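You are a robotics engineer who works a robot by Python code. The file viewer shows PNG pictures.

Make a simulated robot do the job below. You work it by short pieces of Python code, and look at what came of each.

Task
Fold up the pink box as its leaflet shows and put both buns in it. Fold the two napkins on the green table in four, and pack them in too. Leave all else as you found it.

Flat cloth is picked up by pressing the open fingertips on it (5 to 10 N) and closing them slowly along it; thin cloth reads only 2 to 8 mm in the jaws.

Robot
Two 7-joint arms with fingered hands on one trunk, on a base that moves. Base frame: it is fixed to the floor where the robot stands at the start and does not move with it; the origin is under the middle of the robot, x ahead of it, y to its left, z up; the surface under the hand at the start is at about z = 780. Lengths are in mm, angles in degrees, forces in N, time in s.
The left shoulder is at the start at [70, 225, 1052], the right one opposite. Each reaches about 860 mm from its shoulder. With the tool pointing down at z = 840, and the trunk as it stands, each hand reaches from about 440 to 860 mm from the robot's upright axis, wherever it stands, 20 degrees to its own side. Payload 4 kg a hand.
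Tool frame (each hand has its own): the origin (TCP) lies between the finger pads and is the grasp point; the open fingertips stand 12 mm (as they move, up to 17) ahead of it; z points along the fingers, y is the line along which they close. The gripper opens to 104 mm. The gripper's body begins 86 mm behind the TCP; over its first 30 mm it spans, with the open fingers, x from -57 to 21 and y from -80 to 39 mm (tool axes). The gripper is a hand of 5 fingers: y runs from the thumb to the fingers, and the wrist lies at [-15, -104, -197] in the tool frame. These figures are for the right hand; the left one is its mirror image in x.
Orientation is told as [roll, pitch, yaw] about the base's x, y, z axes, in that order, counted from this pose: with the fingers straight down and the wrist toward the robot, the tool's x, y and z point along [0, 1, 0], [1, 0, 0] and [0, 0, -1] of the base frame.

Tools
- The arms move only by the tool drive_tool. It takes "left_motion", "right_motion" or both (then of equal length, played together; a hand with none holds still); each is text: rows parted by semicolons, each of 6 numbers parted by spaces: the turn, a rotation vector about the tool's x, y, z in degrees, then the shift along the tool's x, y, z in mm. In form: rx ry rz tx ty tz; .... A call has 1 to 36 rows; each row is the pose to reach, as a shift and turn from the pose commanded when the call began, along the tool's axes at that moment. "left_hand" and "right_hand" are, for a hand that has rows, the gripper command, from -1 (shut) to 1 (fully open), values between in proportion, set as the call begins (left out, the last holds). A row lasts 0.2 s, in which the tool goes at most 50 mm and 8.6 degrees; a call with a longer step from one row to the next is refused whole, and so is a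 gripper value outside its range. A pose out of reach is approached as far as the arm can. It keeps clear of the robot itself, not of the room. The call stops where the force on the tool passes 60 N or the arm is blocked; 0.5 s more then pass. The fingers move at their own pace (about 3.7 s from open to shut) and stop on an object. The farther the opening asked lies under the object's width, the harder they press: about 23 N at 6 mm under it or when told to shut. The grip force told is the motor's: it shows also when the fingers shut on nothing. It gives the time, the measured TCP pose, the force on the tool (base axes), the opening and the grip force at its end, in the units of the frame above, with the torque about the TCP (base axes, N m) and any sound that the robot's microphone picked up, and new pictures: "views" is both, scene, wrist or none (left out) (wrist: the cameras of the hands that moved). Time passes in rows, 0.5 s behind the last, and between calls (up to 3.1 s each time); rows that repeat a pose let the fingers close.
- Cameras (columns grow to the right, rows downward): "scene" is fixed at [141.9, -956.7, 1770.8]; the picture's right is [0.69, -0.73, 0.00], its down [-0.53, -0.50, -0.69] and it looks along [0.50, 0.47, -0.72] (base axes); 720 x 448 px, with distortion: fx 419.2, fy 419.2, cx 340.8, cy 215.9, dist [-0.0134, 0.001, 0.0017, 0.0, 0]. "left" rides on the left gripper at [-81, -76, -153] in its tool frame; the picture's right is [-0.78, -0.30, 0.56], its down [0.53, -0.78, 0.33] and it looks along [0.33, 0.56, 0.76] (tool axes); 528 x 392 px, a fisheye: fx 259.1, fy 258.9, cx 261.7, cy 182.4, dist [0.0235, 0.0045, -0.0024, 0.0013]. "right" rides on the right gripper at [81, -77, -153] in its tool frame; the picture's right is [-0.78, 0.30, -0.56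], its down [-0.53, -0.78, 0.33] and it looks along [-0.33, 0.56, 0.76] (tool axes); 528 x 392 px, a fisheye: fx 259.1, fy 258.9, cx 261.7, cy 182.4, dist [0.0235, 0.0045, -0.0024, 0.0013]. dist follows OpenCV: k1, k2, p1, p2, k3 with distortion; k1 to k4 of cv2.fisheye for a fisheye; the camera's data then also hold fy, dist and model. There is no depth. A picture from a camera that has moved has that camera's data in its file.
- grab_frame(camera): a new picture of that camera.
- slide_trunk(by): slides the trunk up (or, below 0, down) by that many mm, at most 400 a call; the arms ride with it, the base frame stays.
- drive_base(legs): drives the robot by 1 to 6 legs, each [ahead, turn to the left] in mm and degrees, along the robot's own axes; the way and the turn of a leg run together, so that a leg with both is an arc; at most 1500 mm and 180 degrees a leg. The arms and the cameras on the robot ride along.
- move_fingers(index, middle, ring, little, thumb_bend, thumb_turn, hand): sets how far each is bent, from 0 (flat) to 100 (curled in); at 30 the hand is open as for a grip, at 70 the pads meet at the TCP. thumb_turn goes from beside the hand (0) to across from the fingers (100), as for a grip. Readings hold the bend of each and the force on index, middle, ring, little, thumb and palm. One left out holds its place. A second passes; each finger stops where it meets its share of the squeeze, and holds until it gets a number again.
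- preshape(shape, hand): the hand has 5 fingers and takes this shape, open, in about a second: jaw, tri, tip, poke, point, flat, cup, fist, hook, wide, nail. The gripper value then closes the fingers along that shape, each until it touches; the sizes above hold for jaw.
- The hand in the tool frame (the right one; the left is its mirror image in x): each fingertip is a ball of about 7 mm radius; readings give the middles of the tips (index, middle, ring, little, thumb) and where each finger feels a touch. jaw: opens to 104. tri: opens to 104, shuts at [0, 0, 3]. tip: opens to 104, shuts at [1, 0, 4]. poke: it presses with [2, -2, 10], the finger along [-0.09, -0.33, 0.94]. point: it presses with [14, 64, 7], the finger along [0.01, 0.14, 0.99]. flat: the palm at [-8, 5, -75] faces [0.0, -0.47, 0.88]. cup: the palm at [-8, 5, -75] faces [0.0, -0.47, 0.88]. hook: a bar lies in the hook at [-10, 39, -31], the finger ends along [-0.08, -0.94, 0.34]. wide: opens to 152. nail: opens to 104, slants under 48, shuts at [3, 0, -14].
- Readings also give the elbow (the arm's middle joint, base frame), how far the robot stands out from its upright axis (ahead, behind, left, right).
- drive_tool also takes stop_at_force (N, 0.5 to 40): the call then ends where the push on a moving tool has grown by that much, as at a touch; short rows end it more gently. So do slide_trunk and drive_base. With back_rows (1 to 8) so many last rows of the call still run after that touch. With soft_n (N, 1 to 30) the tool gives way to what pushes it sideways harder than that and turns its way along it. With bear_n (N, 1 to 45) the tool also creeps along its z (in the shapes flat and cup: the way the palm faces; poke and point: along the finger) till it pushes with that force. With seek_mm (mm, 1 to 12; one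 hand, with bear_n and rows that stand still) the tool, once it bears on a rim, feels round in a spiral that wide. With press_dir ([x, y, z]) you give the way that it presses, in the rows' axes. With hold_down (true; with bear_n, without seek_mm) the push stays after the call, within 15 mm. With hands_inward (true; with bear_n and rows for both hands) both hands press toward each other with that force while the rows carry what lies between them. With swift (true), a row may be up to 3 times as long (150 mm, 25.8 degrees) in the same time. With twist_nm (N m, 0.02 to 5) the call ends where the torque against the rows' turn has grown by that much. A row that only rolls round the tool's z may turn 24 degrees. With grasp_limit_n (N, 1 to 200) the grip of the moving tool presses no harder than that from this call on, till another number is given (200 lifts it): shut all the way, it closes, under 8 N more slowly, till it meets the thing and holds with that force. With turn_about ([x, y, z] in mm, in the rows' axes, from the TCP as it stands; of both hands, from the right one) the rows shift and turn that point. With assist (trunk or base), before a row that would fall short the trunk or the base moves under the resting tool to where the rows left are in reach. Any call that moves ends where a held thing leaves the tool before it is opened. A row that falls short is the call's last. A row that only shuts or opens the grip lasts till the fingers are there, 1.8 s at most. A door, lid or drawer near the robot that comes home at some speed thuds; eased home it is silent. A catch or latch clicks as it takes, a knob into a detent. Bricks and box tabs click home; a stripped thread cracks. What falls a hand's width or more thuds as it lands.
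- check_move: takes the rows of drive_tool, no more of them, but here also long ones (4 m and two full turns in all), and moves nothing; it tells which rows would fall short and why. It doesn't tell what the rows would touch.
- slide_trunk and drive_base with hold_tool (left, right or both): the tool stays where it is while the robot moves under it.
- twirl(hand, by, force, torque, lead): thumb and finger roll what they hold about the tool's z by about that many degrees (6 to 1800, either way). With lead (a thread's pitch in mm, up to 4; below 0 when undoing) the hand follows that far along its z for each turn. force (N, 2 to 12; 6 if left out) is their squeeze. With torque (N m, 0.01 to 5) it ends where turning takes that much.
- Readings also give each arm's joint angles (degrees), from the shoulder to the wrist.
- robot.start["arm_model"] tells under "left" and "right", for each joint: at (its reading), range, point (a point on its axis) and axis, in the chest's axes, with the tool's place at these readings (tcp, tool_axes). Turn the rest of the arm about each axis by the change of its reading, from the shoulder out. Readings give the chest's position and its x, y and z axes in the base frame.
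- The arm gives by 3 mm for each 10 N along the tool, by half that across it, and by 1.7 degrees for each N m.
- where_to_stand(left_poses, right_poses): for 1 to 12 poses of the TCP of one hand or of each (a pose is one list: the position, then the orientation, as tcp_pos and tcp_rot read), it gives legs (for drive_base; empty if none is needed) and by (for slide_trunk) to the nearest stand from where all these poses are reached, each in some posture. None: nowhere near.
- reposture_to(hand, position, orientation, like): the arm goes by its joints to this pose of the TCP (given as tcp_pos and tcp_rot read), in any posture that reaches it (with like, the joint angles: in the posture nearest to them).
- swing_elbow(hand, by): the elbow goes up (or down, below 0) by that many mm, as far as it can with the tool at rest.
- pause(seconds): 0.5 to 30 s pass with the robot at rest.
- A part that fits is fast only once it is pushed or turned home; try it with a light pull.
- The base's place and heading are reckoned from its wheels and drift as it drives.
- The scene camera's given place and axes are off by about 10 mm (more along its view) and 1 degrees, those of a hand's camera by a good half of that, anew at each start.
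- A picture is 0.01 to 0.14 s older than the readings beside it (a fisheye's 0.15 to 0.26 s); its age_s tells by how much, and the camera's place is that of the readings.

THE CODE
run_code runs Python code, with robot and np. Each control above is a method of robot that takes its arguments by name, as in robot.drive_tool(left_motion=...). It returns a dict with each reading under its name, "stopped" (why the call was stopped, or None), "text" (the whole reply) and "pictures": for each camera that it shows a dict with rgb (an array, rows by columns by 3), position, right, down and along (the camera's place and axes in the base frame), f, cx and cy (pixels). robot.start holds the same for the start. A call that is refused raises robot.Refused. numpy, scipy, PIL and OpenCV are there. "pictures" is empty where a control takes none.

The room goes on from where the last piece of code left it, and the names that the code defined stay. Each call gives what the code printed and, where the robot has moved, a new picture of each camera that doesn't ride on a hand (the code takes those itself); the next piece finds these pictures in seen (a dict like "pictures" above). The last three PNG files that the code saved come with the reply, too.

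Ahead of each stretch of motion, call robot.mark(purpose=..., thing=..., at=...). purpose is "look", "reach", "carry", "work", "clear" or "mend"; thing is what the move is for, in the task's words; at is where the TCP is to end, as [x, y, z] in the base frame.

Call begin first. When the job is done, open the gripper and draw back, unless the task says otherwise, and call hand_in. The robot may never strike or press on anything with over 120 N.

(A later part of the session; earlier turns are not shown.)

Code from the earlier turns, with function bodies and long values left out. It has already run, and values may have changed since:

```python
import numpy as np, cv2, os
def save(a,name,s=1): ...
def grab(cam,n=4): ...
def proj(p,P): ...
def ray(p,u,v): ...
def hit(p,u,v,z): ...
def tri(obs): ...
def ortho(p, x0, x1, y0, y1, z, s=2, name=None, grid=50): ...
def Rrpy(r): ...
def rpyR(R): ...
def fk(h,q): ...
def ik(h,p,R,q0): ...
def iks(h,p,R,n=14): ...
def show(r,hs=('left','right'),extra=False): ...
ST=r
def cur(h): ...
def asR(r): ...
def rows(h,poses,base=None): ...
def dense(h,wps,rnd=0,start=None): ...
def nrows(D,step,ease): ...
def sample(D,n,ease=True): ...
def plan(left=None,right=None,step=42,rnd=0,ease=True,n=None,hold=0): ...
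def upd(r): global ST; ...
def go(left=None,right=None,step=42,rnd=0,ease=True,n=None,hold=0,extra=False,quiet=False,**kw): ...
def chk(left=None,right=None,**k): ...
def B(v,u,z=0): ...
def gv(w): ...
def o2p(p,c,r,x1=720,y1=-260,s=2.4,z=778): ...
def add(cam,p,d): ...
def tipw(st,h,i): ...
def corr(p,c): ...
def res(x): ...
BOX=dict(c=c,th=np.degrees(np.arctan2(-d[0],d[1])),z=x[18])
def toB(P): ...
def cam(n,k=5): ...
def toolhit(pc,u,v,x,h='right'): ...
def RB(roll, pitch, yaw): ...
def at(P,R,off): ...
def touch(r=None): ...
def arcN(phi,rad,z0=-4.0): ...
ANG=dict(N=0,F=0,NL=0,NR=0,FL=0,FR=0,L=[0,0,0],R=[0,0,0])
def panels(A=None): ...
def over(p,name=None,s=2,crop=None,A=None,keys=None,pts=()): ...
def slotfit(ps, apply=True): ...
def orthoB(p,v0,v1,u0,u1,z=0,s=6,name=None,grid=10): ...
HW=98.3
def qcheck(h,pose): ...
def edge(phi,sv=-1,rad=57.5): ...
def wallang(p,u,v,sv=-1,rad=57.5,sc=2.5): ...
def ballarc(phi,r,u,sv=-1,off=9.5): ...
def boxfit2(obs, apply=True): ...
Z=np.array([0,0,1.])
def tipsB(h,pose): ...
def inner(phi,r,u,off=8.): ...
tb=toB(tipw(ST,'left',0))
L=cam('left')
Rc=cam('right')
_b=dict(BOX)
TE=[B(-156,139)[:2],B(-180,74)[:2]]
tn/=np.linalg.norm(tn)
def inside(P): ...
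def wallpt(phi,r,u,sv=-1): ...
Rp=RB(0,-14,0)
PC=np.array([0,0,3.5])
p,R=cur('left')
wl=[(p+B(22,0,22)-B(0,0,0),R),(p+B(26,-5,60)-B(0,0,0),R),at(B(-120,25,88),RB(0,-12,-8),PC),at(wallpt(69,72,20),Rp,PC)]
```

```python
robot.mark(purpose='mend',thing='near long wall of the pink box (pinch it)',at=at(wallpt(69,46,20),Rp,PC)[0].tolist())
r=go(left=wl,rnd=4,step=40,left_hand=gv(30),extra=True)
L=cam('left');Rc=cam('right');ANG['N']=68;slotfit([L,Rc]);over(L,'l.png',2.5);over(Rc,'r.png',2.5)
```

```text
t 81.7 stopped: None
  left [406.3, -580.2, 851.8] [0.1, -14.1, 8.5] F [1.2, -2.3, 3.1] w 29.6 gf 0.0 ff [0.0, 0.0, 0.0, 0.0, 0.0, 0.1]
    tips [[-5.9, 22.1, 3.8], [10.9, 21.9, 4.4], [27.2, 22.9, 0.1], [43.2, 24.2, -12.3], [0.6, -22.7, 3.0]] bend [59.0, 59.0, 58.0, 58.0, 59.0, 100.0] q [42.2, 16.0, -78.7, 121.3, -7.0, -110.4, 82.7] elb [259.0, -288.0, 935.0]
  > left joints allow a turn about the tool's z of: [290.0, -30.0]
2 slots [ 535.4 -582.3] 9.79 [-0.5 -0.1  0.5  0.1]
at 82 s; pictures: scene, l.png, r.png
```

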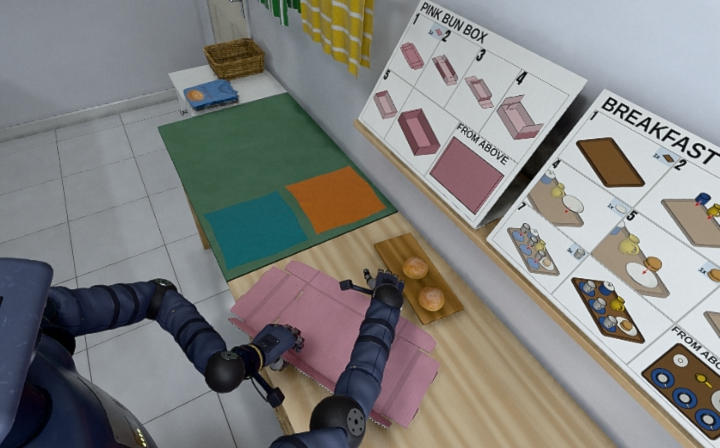

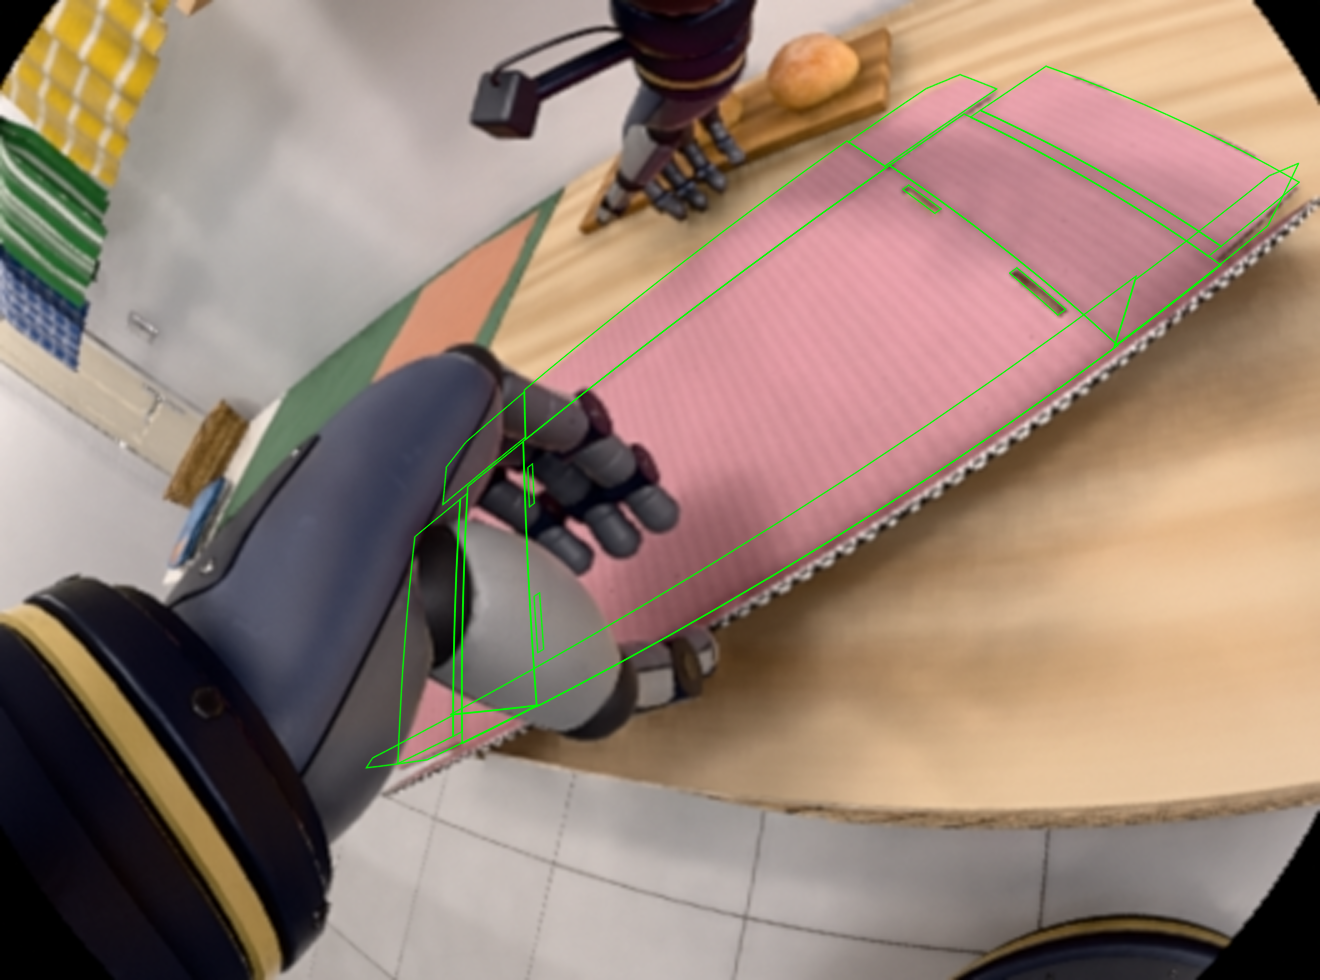

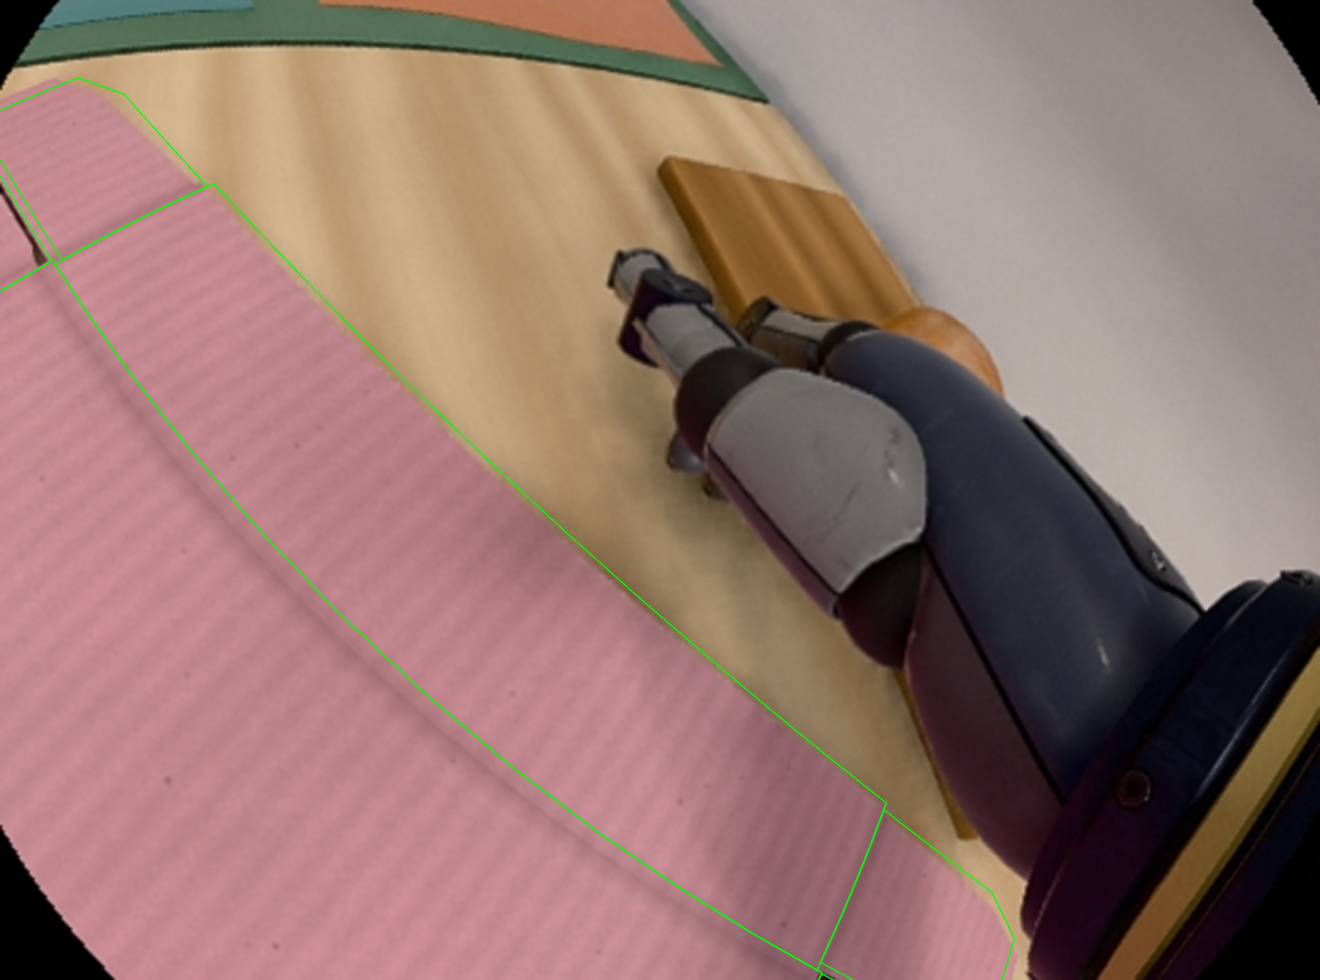

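```python
BOX['c']=np.array([534.3,-582.0]);BOX['th']=9.6
print(wallang(L,900,512),wallang(L,1100,378)); ANG['N']=52
Rp=RB(0,-18,0)
HM=np.array([-11.3,39.1,-8.5]); Rk=RB(3,-3,16)
wl=[at(wallpt(58,60,20),Rp,PC),at(wallpt(55,43,20),Rp,PC)]
wr=[at(B(165,-22,22),Rk,HM),at(B(122,-22,22),Rk,HM),at(B(117,-22,11),Rk,HM)]
print(tipsB('right',wr[-1]),tipsB('left',wl[-1]))
c=robot.check_move(**plan(left=wl,right=wr,step=22,rnd=3))['text']; print(c)
if 'every row is in reach' in c:
    robot.mark(purpose='reach',thing='near and far long walls of the pink box',at=wl[-1][0].tolist())
    r=go(left=wl,right=wr,step=22,rnd=3,left_hand=gv(22))
    r=upd(robot.drive_tool(left_motion='0 0 0 0 0 0;0 0 0 0 0 0',left_hand=-1,grasp_limit_n=14)); show(r,['left'],True); touch()
    robot.mark(purpose='work',thing='far long wall of the pink box (pin it)',at=at(B(117,-22,8),Rk,HM)[0].tolist())
    r=upd(robot.drive_tool(right_motion='0 0 0 0 0 0;0 0 0 0 0 0;0 0 0 0 0 0',bear_n=11,hold_down=True)); show(r,extra=True); touch()
    L=cam('left');Rc=cam('right');slotfit([L,Rc]);ANG['N']=56;over(L,'l.png',2.5);over(Rc,'r.png',2.5)
```

```text
[52.0, -119.7] [51.5, -118.9]
[[104.9  -5.2  20.5]
 [115.7 -22.   11.6]
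 [113.4 -40.5  17.5]
 [108.4 -62.3  29.3]
 [108.2  35.3  48.4]] [[-101.9   14.1   40.8]
 [-101.9   30.9   40.1]
 [-102.2   47.2   44.5]
 [-104.8   63.2   56.7]
 [-144.7   20.6   27.7]]
every row is in reach
left fingertips at the last pose, as now bent (base frame): [[432.0, -585.0, 824.0], [429.0, -568.0, 823.0], [426.0, -553.0, 828.0], [421.0, -537.0, 839.0], [388.0, -586.0, 811.0]]
right fingertips at the last pose, as now bent (base frame): [[637.0, -571.0, 804.0], [649.0, -585.0, 797.0], [651.0, -604.0, 801.0], [650.0, -626.0, 814.0], [632.0, -529.0, 832.0]]
t 83.9 stopped: None
  left [409.0, -582.5, 819.9] [-0.2, -17.8, 9.8] F [-0.8, -2.9, 1.3] w 20.7 gf 0.0 ff [0.0, 0.0, 0.1, 0.1, 0.1, 0.1]
  right [611.9, -590.7, 785.1] [3.2, -3.1, 25.5] F [1.9, -0.7, -2.0] w 40.1 gf 0.1 ff [0.1, 0.0, 0.1, 0.0, 0.1, 0.0]
  > left joints allow a turn about the tool's z of: [300.0, -40.0]
  > right joints allow a turn about the tool's z of: [90.0, -70.0]
t 85.6 stopped: None
  left [409.3, -582.6, 820.7] [-0.1, -17.9, 9.7] F [0.2, -2.8, 3.0] w 0.0 gf 14.4 ff [7.6, 1.5, 4.9, 0.0, 13.4, 0.0]
    tips [[-6.2, 6.0, 4.4], [11.0, 4.5, 2.7], [28.2, 4.0, 1.2], [42.2, 3.4, -11.7], [0.5, -9.3, 3.2]] bend [70.0, 71.0, 71.0, 71.0, 69.0, 100.0] q [40.5, 16.2, -83.9, 116.9, -13.6, -106.8, 87.4] elb [250.0, -288.0, 927.0]
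  > left joints allow a turn about the tool's z of: [300.0, -40.0]
['left_touch: [[-5.9, 1.0, 5.7], [11.0, -0.1, 3.9], [27.5, -1.2, 3.4], -, [0.0, -4.7, 0.3]]']
t 86.8 stopped: None
  left [409.0, -582.8, 820.9] [0.0, -18.1, 9.4] F [0.7, -3.2, 2.4] w 0.0 gf 14.0 ff [8.2, 1.7, 4.9, 0.1, 13.0, 0.0]
    tips [[-6.2, 6.0, 4.4], [11.0, 4.5, 2.7], [28.5, 2.5, 0.6], [42.2, 3.4, -11.7], [0.5, -9.3, 3.2]] bend [70.0, 71.0, 71.0, 71.0, 69.0, 100.0] q [40.5, 16.3, -84.0, 116.9, -13.7, -106.7, 87.3] elb [251.0, -287.0, 928.0]
  right [614.0, -589.3, 776.6] [3.1, -4.0, 25.4] F [0.6, -2.2, 9.2] w 39.4 gf 0.0 ff [0.0, 8.9, 0.0, 0.0, 0.0, 0.1]
    tips [[8.7, 32.6, -17.3], [-10.0, 35.1, -11.9], [-27.7, 30.9, -16.3], [-46.6, 20.7, -29.7], [48.1, 48.4, -42.4]] bend [59.0, 55.0, 58.0, 67.0, 77.0, 14.0] q [51.2, 15.1, -63.0, 71.5, 35.2, -51.7, 27.9] elb [297.0, -879.0, 976.0]
  > right joints allow a turn about the tool's z of: [90.0, -70.0]
['left_touch: [[-7.1, 0.8, 6.1], [11.2, -0.3, 4.4], [28.4, -0.9, 1.5], -, [0.0, -5.0, -0.4]]', 'right_touch: [-, [-14.5, 30.9, -5.3], -, -, -]']
4 slots [ 531.8 -582.7] 10.26 [ 1.  -0.  -1.7 -0.5  0.5 -2.3  0.1  2.8]
at 87 s; pictures: scene, l.png, r.png
```

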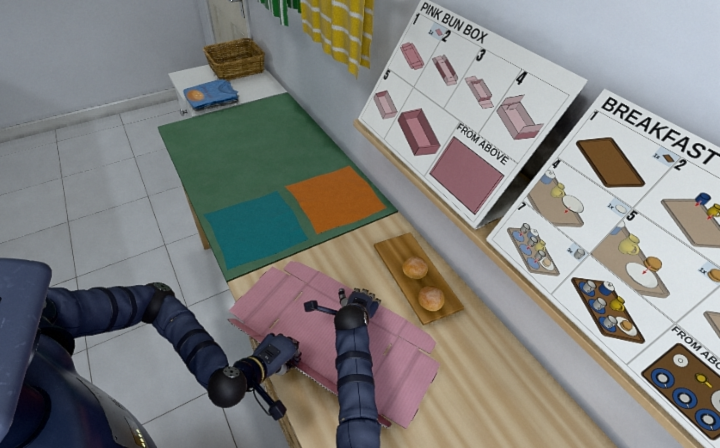

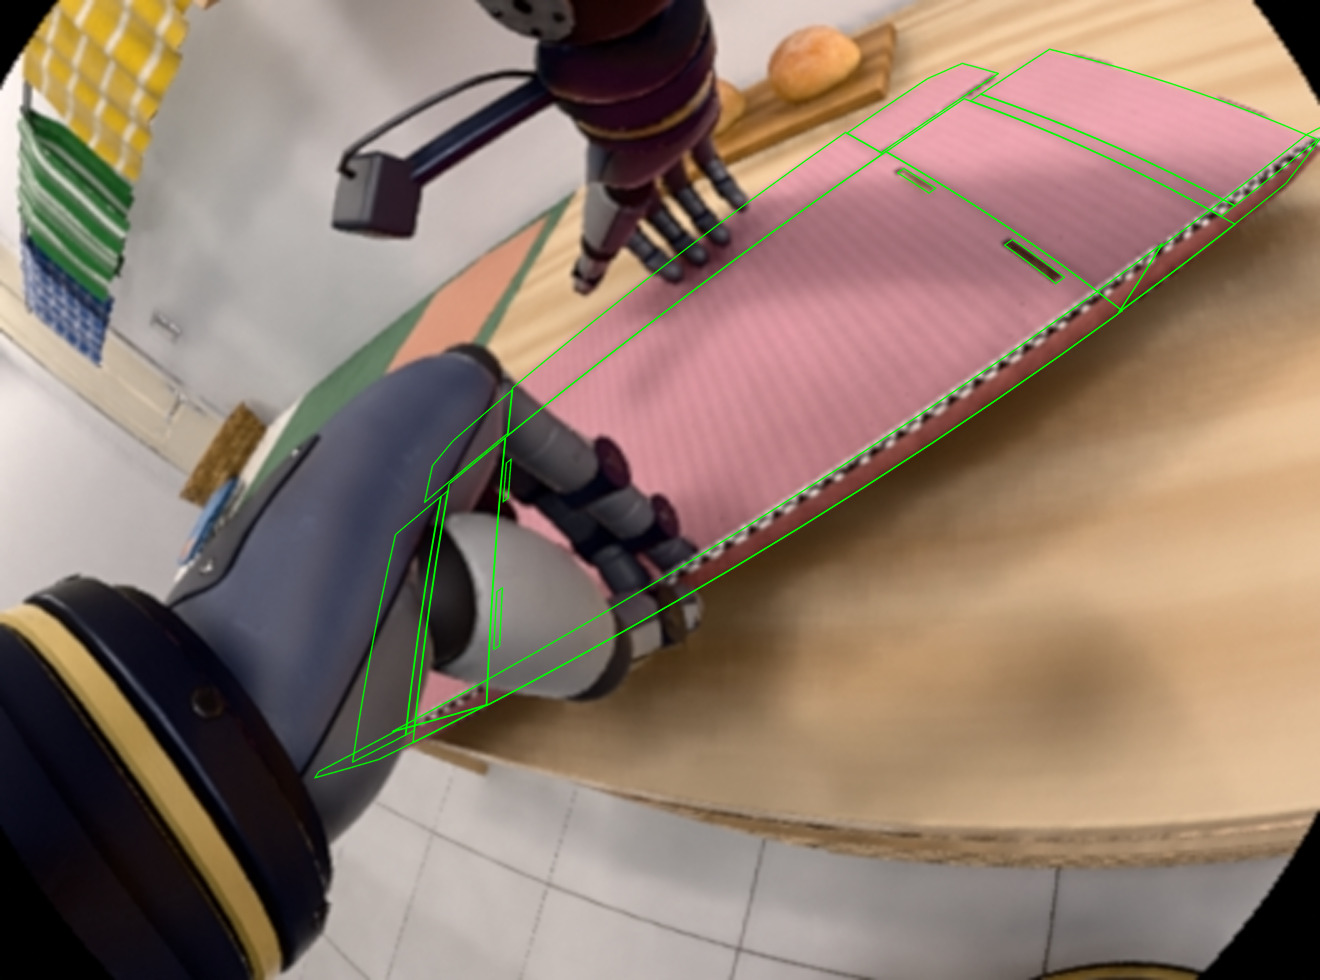

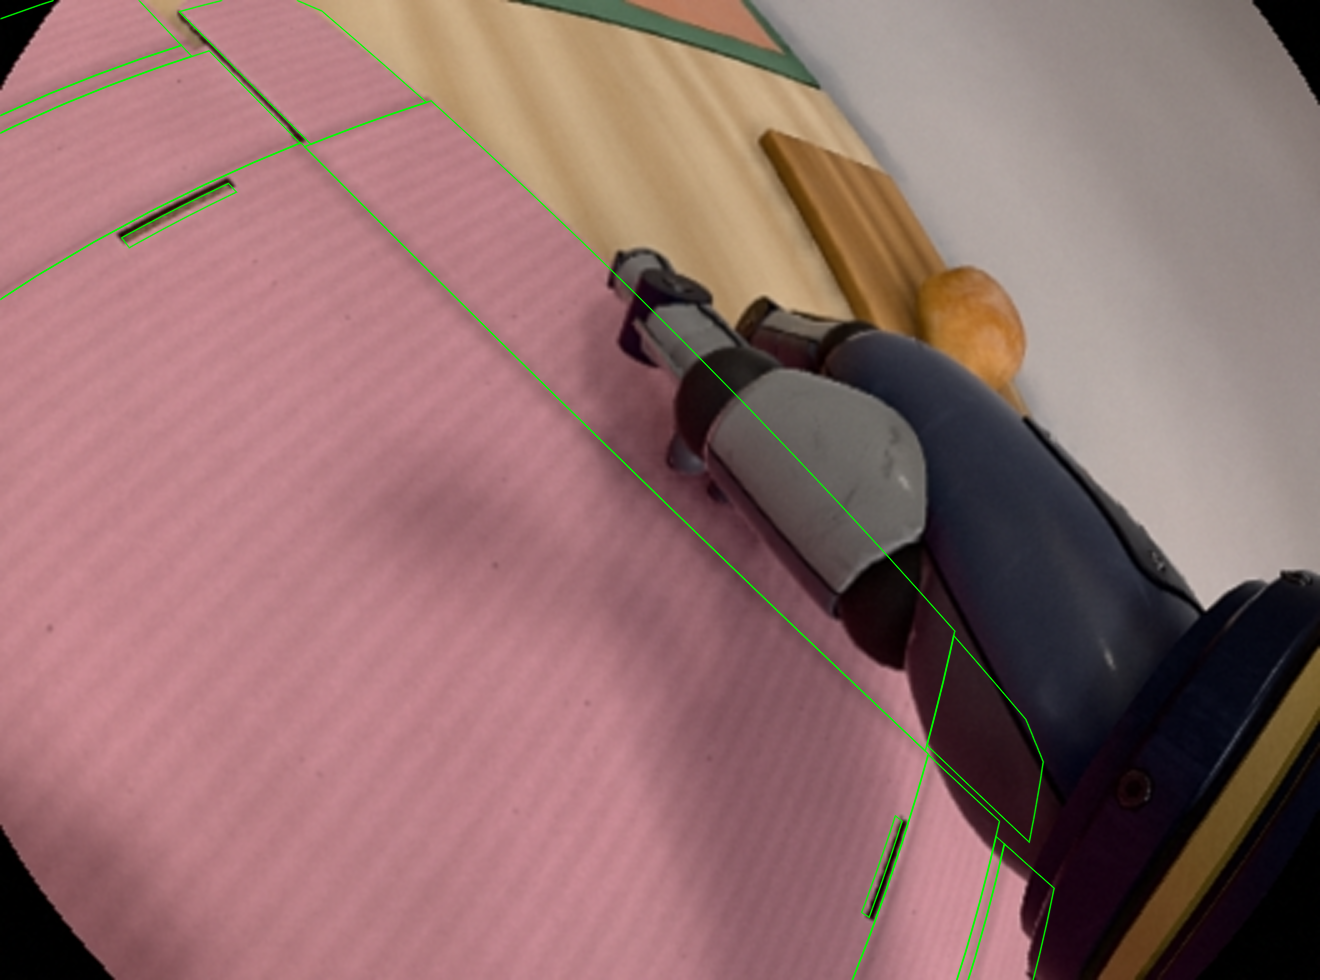

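```python
p,R=cur('left'); PL0=(p,R); vdir=B(1,0,0)-B(0,0,0)
def lift(a): return (p+vdir*(196.6*(1-np.cos(np.radians(a)))-a*.1)+Z*196.6*np.sin(np.radians(a)),R)
wl=[lift(a) for a in range(2,27,2)]
c=robot.check_move(**plan(left=wl,step=14))['text']; print(c)
if 'every row is in reach' in c:
    robot.mark(purpose='work',thing='far crease of the pink box',at=wl[-1][0].tolist())
    r=go(left=wl,step=14); show(r,['right']); touch()
    L=cam('left');Rc=cam('right');save(L['rgb'],'l.png',2.5);over(Rc,'r.png',2.5)
```

```text
every row is in reach
left fingertips at the last pose, as now bent (base frame): [[433.0, -584.0, 904.0], [430.0, -568.0, 905.0], [425.0, -551.0, 907.0], [418.0, -537.0, 919.0], [419.0, -581.0, 901.0]]
t 89.2 stopped: None
  left [426.4, -579.1, 904.6] [0.0, -17.9, 9.4] F [5.6, -1.5, -5.9] w 0.0 gf 13.9 ff [7.4, 2.2, 4.6, 0.0, 12.0, 0.1]
  > left joints allow a turn about the tool's z of: [280.0, 0.0]
t 89.2 stopped: None
  right [613.9, -588.9, 782.8] [2.7, -4.7, 25.5] F [-2.6, -2.2, 12.0] w 40.1 gf 0.1 ff [0.0, 14.9, 0.1, 0.0, 0.0, 0.0]
  > left joints allow a turn about the tool's z of: [280.0, 0.0]
['left_touch: [[-6.7, 1.2, 4.9], [10.8, 0.2, 3.8], [26.2, -0.2, 1.5], -, [-0.3, -2.7, 1.7]]', 'right_touch: [-, [-12.6, 34.6, -3.0], -, -, -]']
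at 89 s; pictures: scene, l.png, r.png
```

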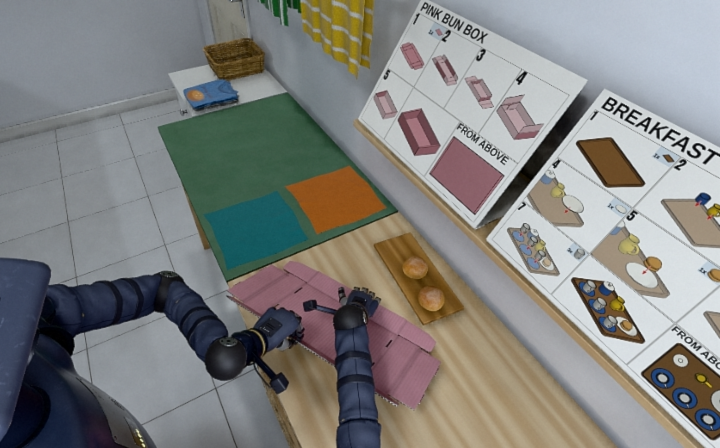

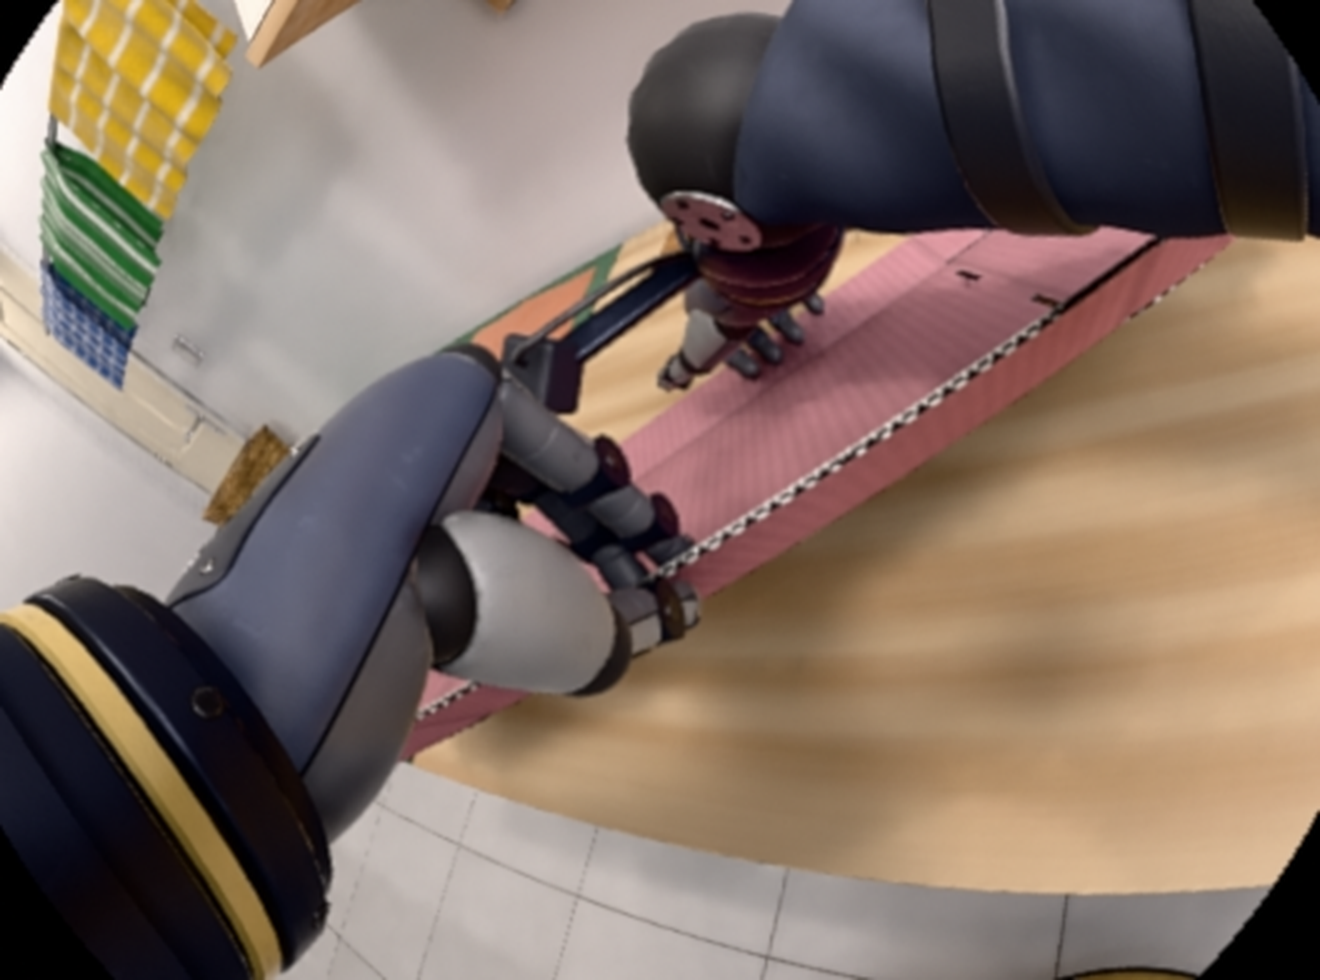

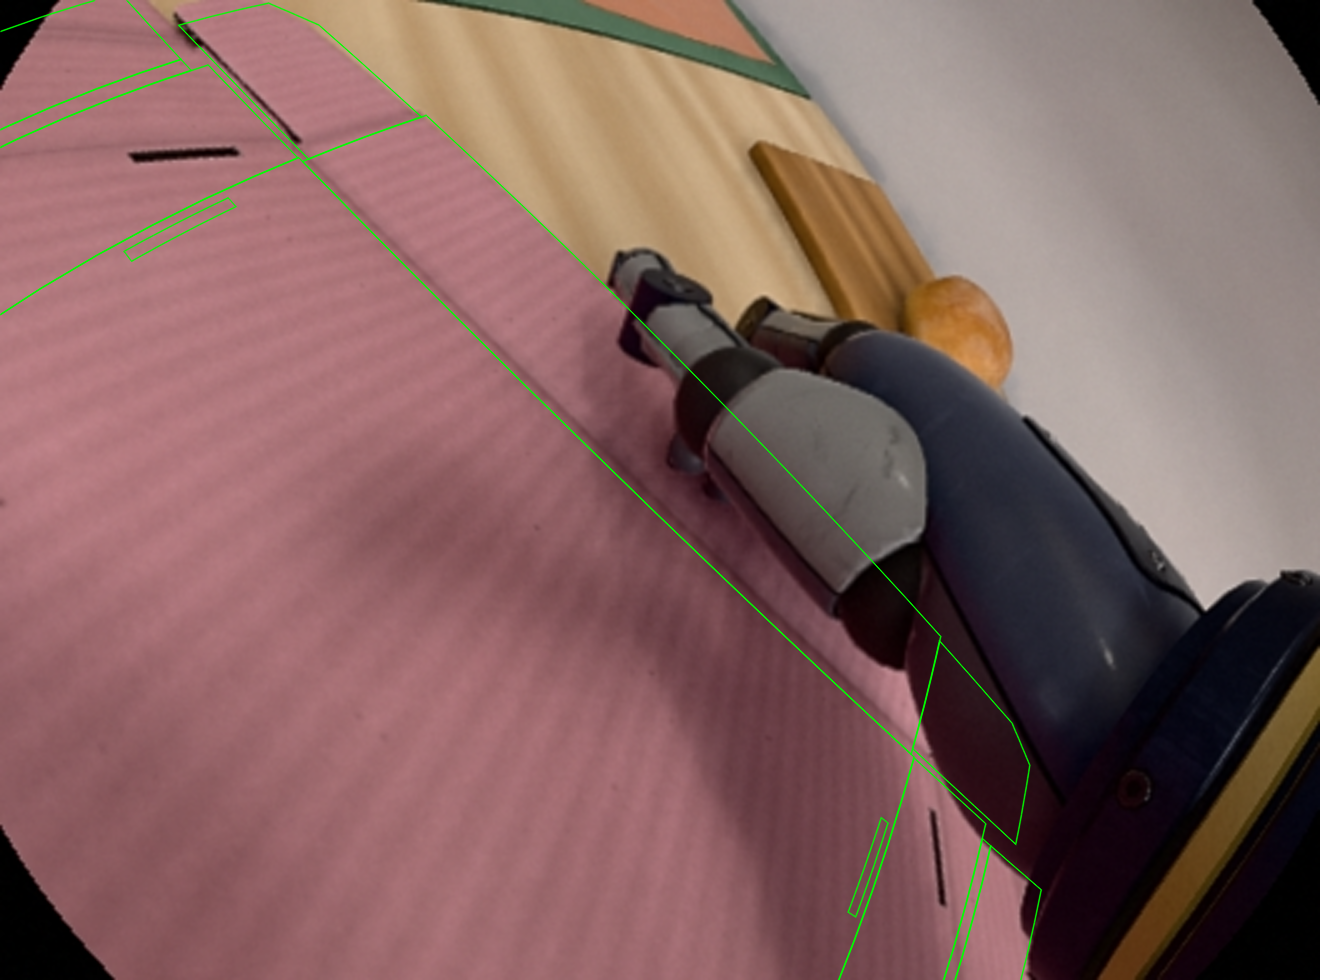

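```python
robot.mark(purpose='work',thing='far long wall of the pink box (pin it)',at=at(B(117,-22,8),Rk,HM)[0].tolist())
r=upd(robot.drive_tool(right_motion='0 0 0 0 0 0;0 0 0 0 0 0;0 0 0 0 0 0;0 0 0 0 0 0',bear_n=22,hold_down=True)); show(r,extra=True); touch()
wl=[lift(a) for a in (28,30,32)]
c=robot.check_move(**plan(left=wl,step=10))['text']; print(c)
if 'every row is in reach' in c:
    robot.mark(purpose='work',thing='far crease of the pink box',at=wl[-1][0].tolist())
    r=go(left=wl,step=10); show(r,['right']); touch()
L=cam('left');Rc=cam('right');save(L['rgb'],'l.png',2.5);over(Rc,'r.png',2.5)
```

```text
t 90.3 stopped: None
  left [426.7, -579.1, 904.4] [0.0, -18.0, 9.4] F [6.6, -1.1, -6.7] w 0.0 gf 13.8 ff [7.4, 2.3, 4.5, 0.0, 11.8, 0.0]
    tips [[-6.6, 6.2, 4.9], [11.3, 5.7, 3.4], [27.4, 4.0, 1.0], [42.2, 3.4, -11.7], [-1.2, -8.0, 2.7]] bend [69.0, 71.0, 71.0, 71.0, 70.0, 100.0] q [47.0, 14.3, -75.5, 122.7, -6.2, -114.5, 79.4] elb [280.0, -298.0, 954.0]
  right [616.2, -587.5, 779.3] [2.6, -5.2, 25.5] F [-0.4, -1.7, 18.9] w 40.1 gf 0.0 ff [0.0, 19.2, 0.1, 0.0, 0.0, 0.0]
    tips [[8.7, 32.6, -17.3], [-9.7, 37.1, -12.1], [-27.7, 30.9, -16.3], [-46.6, 20.7, -29.7], [48.1, 48.4, -42.4]] bend [59.0, 52.0, 58.0, 67.0, 77.0, 14.0] q [50.9, 15.0, -62.8, 71.9, 33.7, -51.0, 28.4] elb [296.0, -879.0, 975.0]
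  > right joints allow a turn about the tool's z of: [40.0, -70.0]
['left_touch: [[-7.1, 1.6, 5.2], [10.6, 1.7, 4.8], [26.4, -0.1, 2.0], -, [-0.1, -3.2, 2.3]]', 'right_touch: [-, [-13.9, 34.4, -3.9], -, -, -]']
every row is in reach
left fingertips at the last pose, as now bent (base frame): [[443.0, -584.0, 924.0], [440.0, -566.0, 926.0], [434.0, -551.0, 927.0], [427.0, -536.0, 940.0], [428.0, -580.0, 922.0]]
t 91.4 stopped: None
  left [434.1, -577.6, 921.1] [0.2, -17.7, 9.3] F [4.3, -1.3, -11.1] w 0.0 gf 14.0 ff [5.4, 1.4, 3.0, 0.0, 12.2, 0.0]
  > left joints allow a turn about the tool's z of: [280.0, 0.0]
  > the right forearm leant on something, up to 7 N
t 91.4 stopped: None
  right [617.2, -587.2, 778.8] [2.6, -5.4, 25.5] F [0.0, -0.3, 20.3] w 39.8 gf 0.1 ff [0.0, 20.4, 0.0, 0.0, 0.0, 0.0]
  > left joints allow a turn about the tool's z of: [280.0, 0.0]
  > the right forearm leant on something, up to 7 N
['left_touch: [[-7.0, 0.6, 5.2], [11.5, -0.3, 3.2], [27.1, -2.4, 0.3], -, [-0.9, -4.4, 1.7]]', 'right_touch: [-, [-13.7, 32.7, -3.7], -, -, -]']
at 91 s; pictures: scene, l.png, r.png
```

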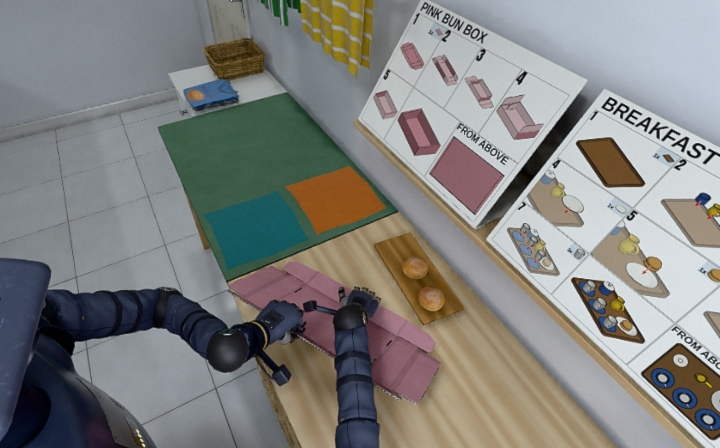

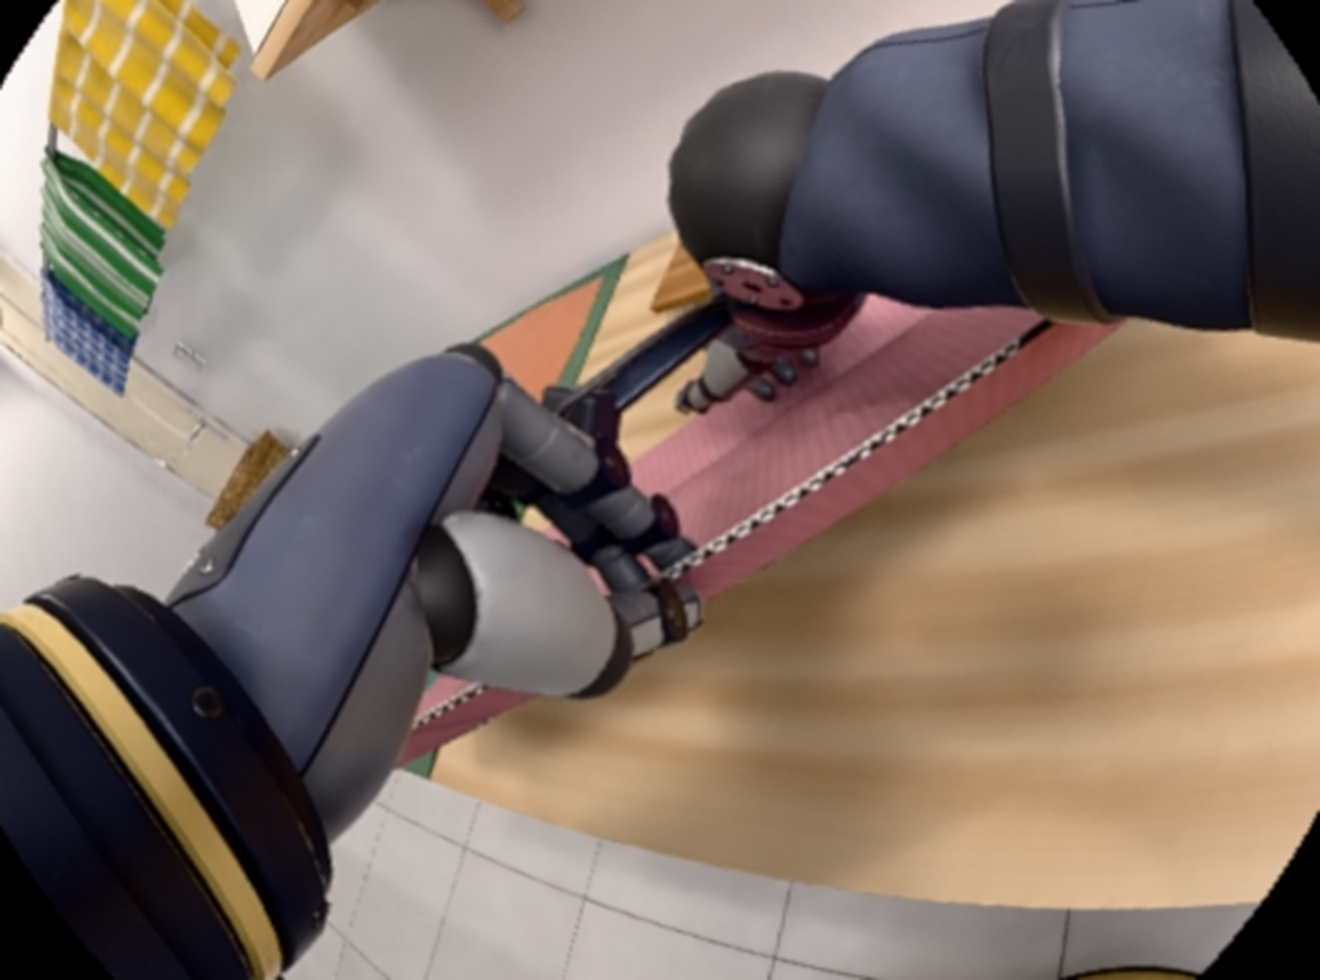

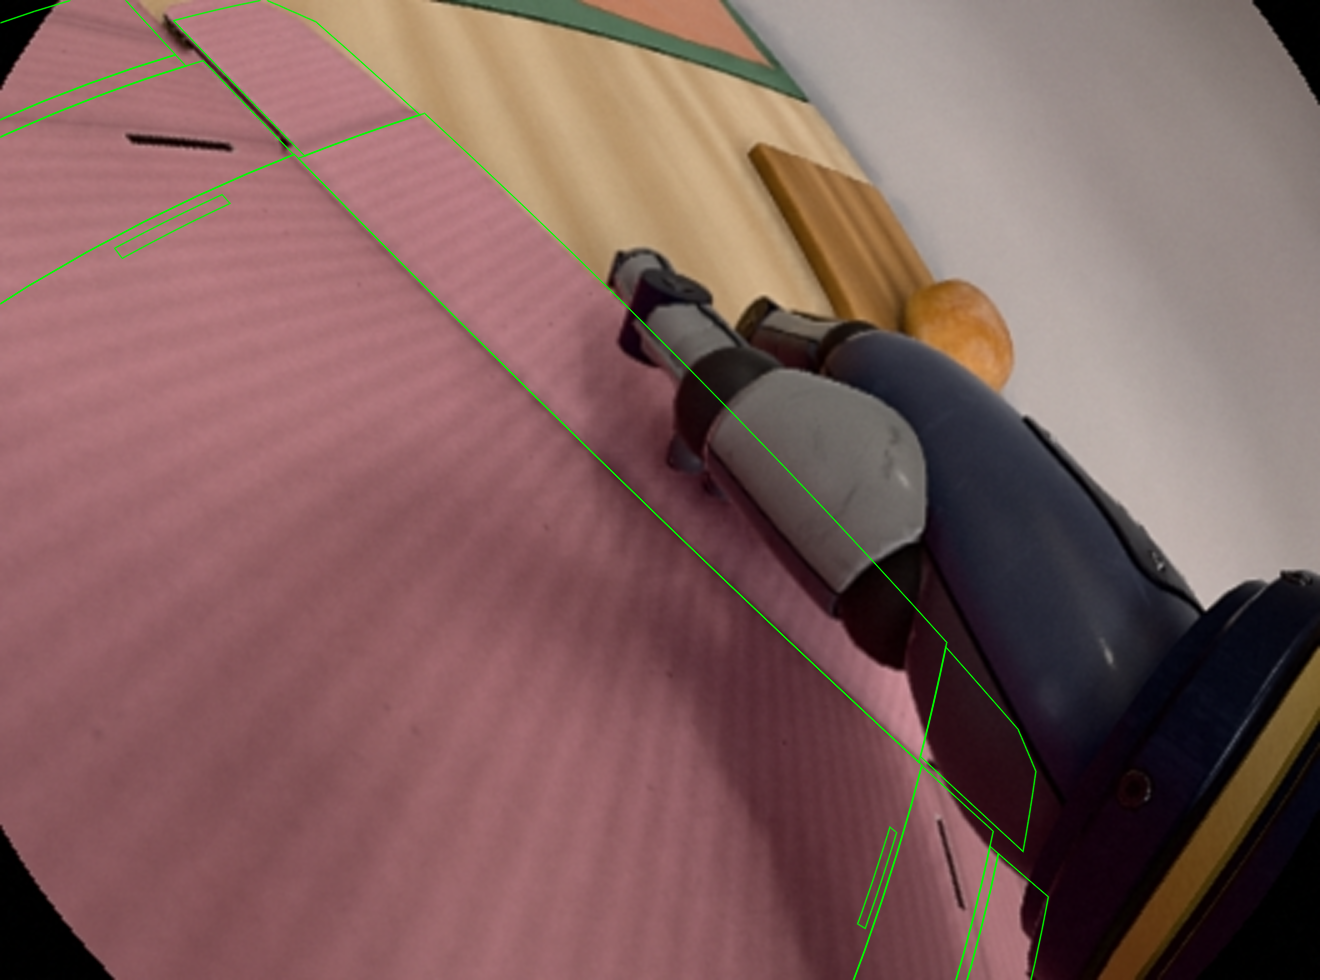

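```python
pr,Rr=cur('right'); Rk=RB(6,-4,18)
wl=[lift(a) for a in (28,24,18,12,6,1)]+[(p-Z*0.3,R)]
wr=[(pr+Z*26+vdir*6,Rr),at(B(140,-20,42),Rk,HM),at(B(178,-18,36),Rk,HM),at(B(180,-18,14),Rk,HM)]
c=robot.check_move(**plan(left=wl,right=wr,step=18,rnd=2))['text']; print(c)
if 'every row is in reach' in c:
    robot.mark(purpose='carry',thing='pink box (lay its floor down again)',at=p.tolist())
    r=go(left=wl,right=wr,step=18,rnd=2,extra=True); touch()
L=cam('left');Rc=cam('right');slotfit([L,Rc]);ANG['F']=15;over(L,'l.png',2.5);over(Rc,'r.png',2.5)
```

```text
every row is in reach
left fingertips at the last pose, as now bent (base frame): [[416.0, -589.0, 824.0], [414.0, -572.0, 826.0], [408.0, -556.0, 828.0], [402.0, -542.0, 839.0], [403.0, -586.0, 821.0]]
right fingertips at the last pose, as now bent (base frame): [[693.0, -557.0, 787.0], [705.0, -570.0, 779.0], [709.0, -589.0, 782.0], [709.0, -612.0, 793.0], [688.0, -517.0, 817.0]]
t 94.2 stopped: None
  left [410.1, -584.9, 827.1] [-0.3, -18.3, 9.6] F [1.5, -2.4, 1.1] w 0.0 gf 14.0 ff [8.7, 1.8, 2.0, 0.0, 12.6, 0.0]
    tips [[-5.8, 4.9, 4.8], [9.5, 4.3, 1.9], [26.8, 2.0, 0.1], [42.2, 3.4, -11.7], [-0.8, -9.4, 3.3]] bend [70.0, 71.0, 72.0, 71.0, 69.0, 100.0] q [32.2, 14.3, -75.4, 117.2, -20.8, -104.5, 77.9] elb [217.0, -298.0, 899.0]
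  right [669.4, -576.1, 775.9] [6.2, -2.8, 28.2] F [-2.0, -1.2, 9.7] w 39.4 gf 0.0 ff [0.0, 10.7, 0.0, 0.0, 0.0, 0.0]
    tips [[8.7, 32.6, -17.3], [-9.3, 35.6, -11.0], [-27.7, 30.9, -16.3], [-46.6, 20.7, -29.7], [48.1, 48.4, -42.4]] bend [59.0, 55.0, 58.0, 67.0, 77.0, 14.0] q [58.0, 5.1, -60.0, 46.2, 51.0, -44.8, 7.4] elb [325.0, -823.0, 1004.0]
  > left joints allow a turn about the tool's z of: [300.0, -40.0]
  > right joints allow a turn about the tool's z of: [70.0, -20.0]
  > the right forearm leant on something, up to 6 N
['left_touch: [[-7.0, 0.2, 5.1], [10.0, -1.0, 2.6], [27.0, -3.1, -1.1], -, [-0.2, -4.0, 2.2]]', 'right_touch: [-, [-15.4, 31.4, -5.0], -, -, -]']
2 slots [ 530.7 -579.3] 13.43 [ 1.4  0.3 -1.4 -0.3]
at 94 s; pictures: scene, l.png, r.png
```

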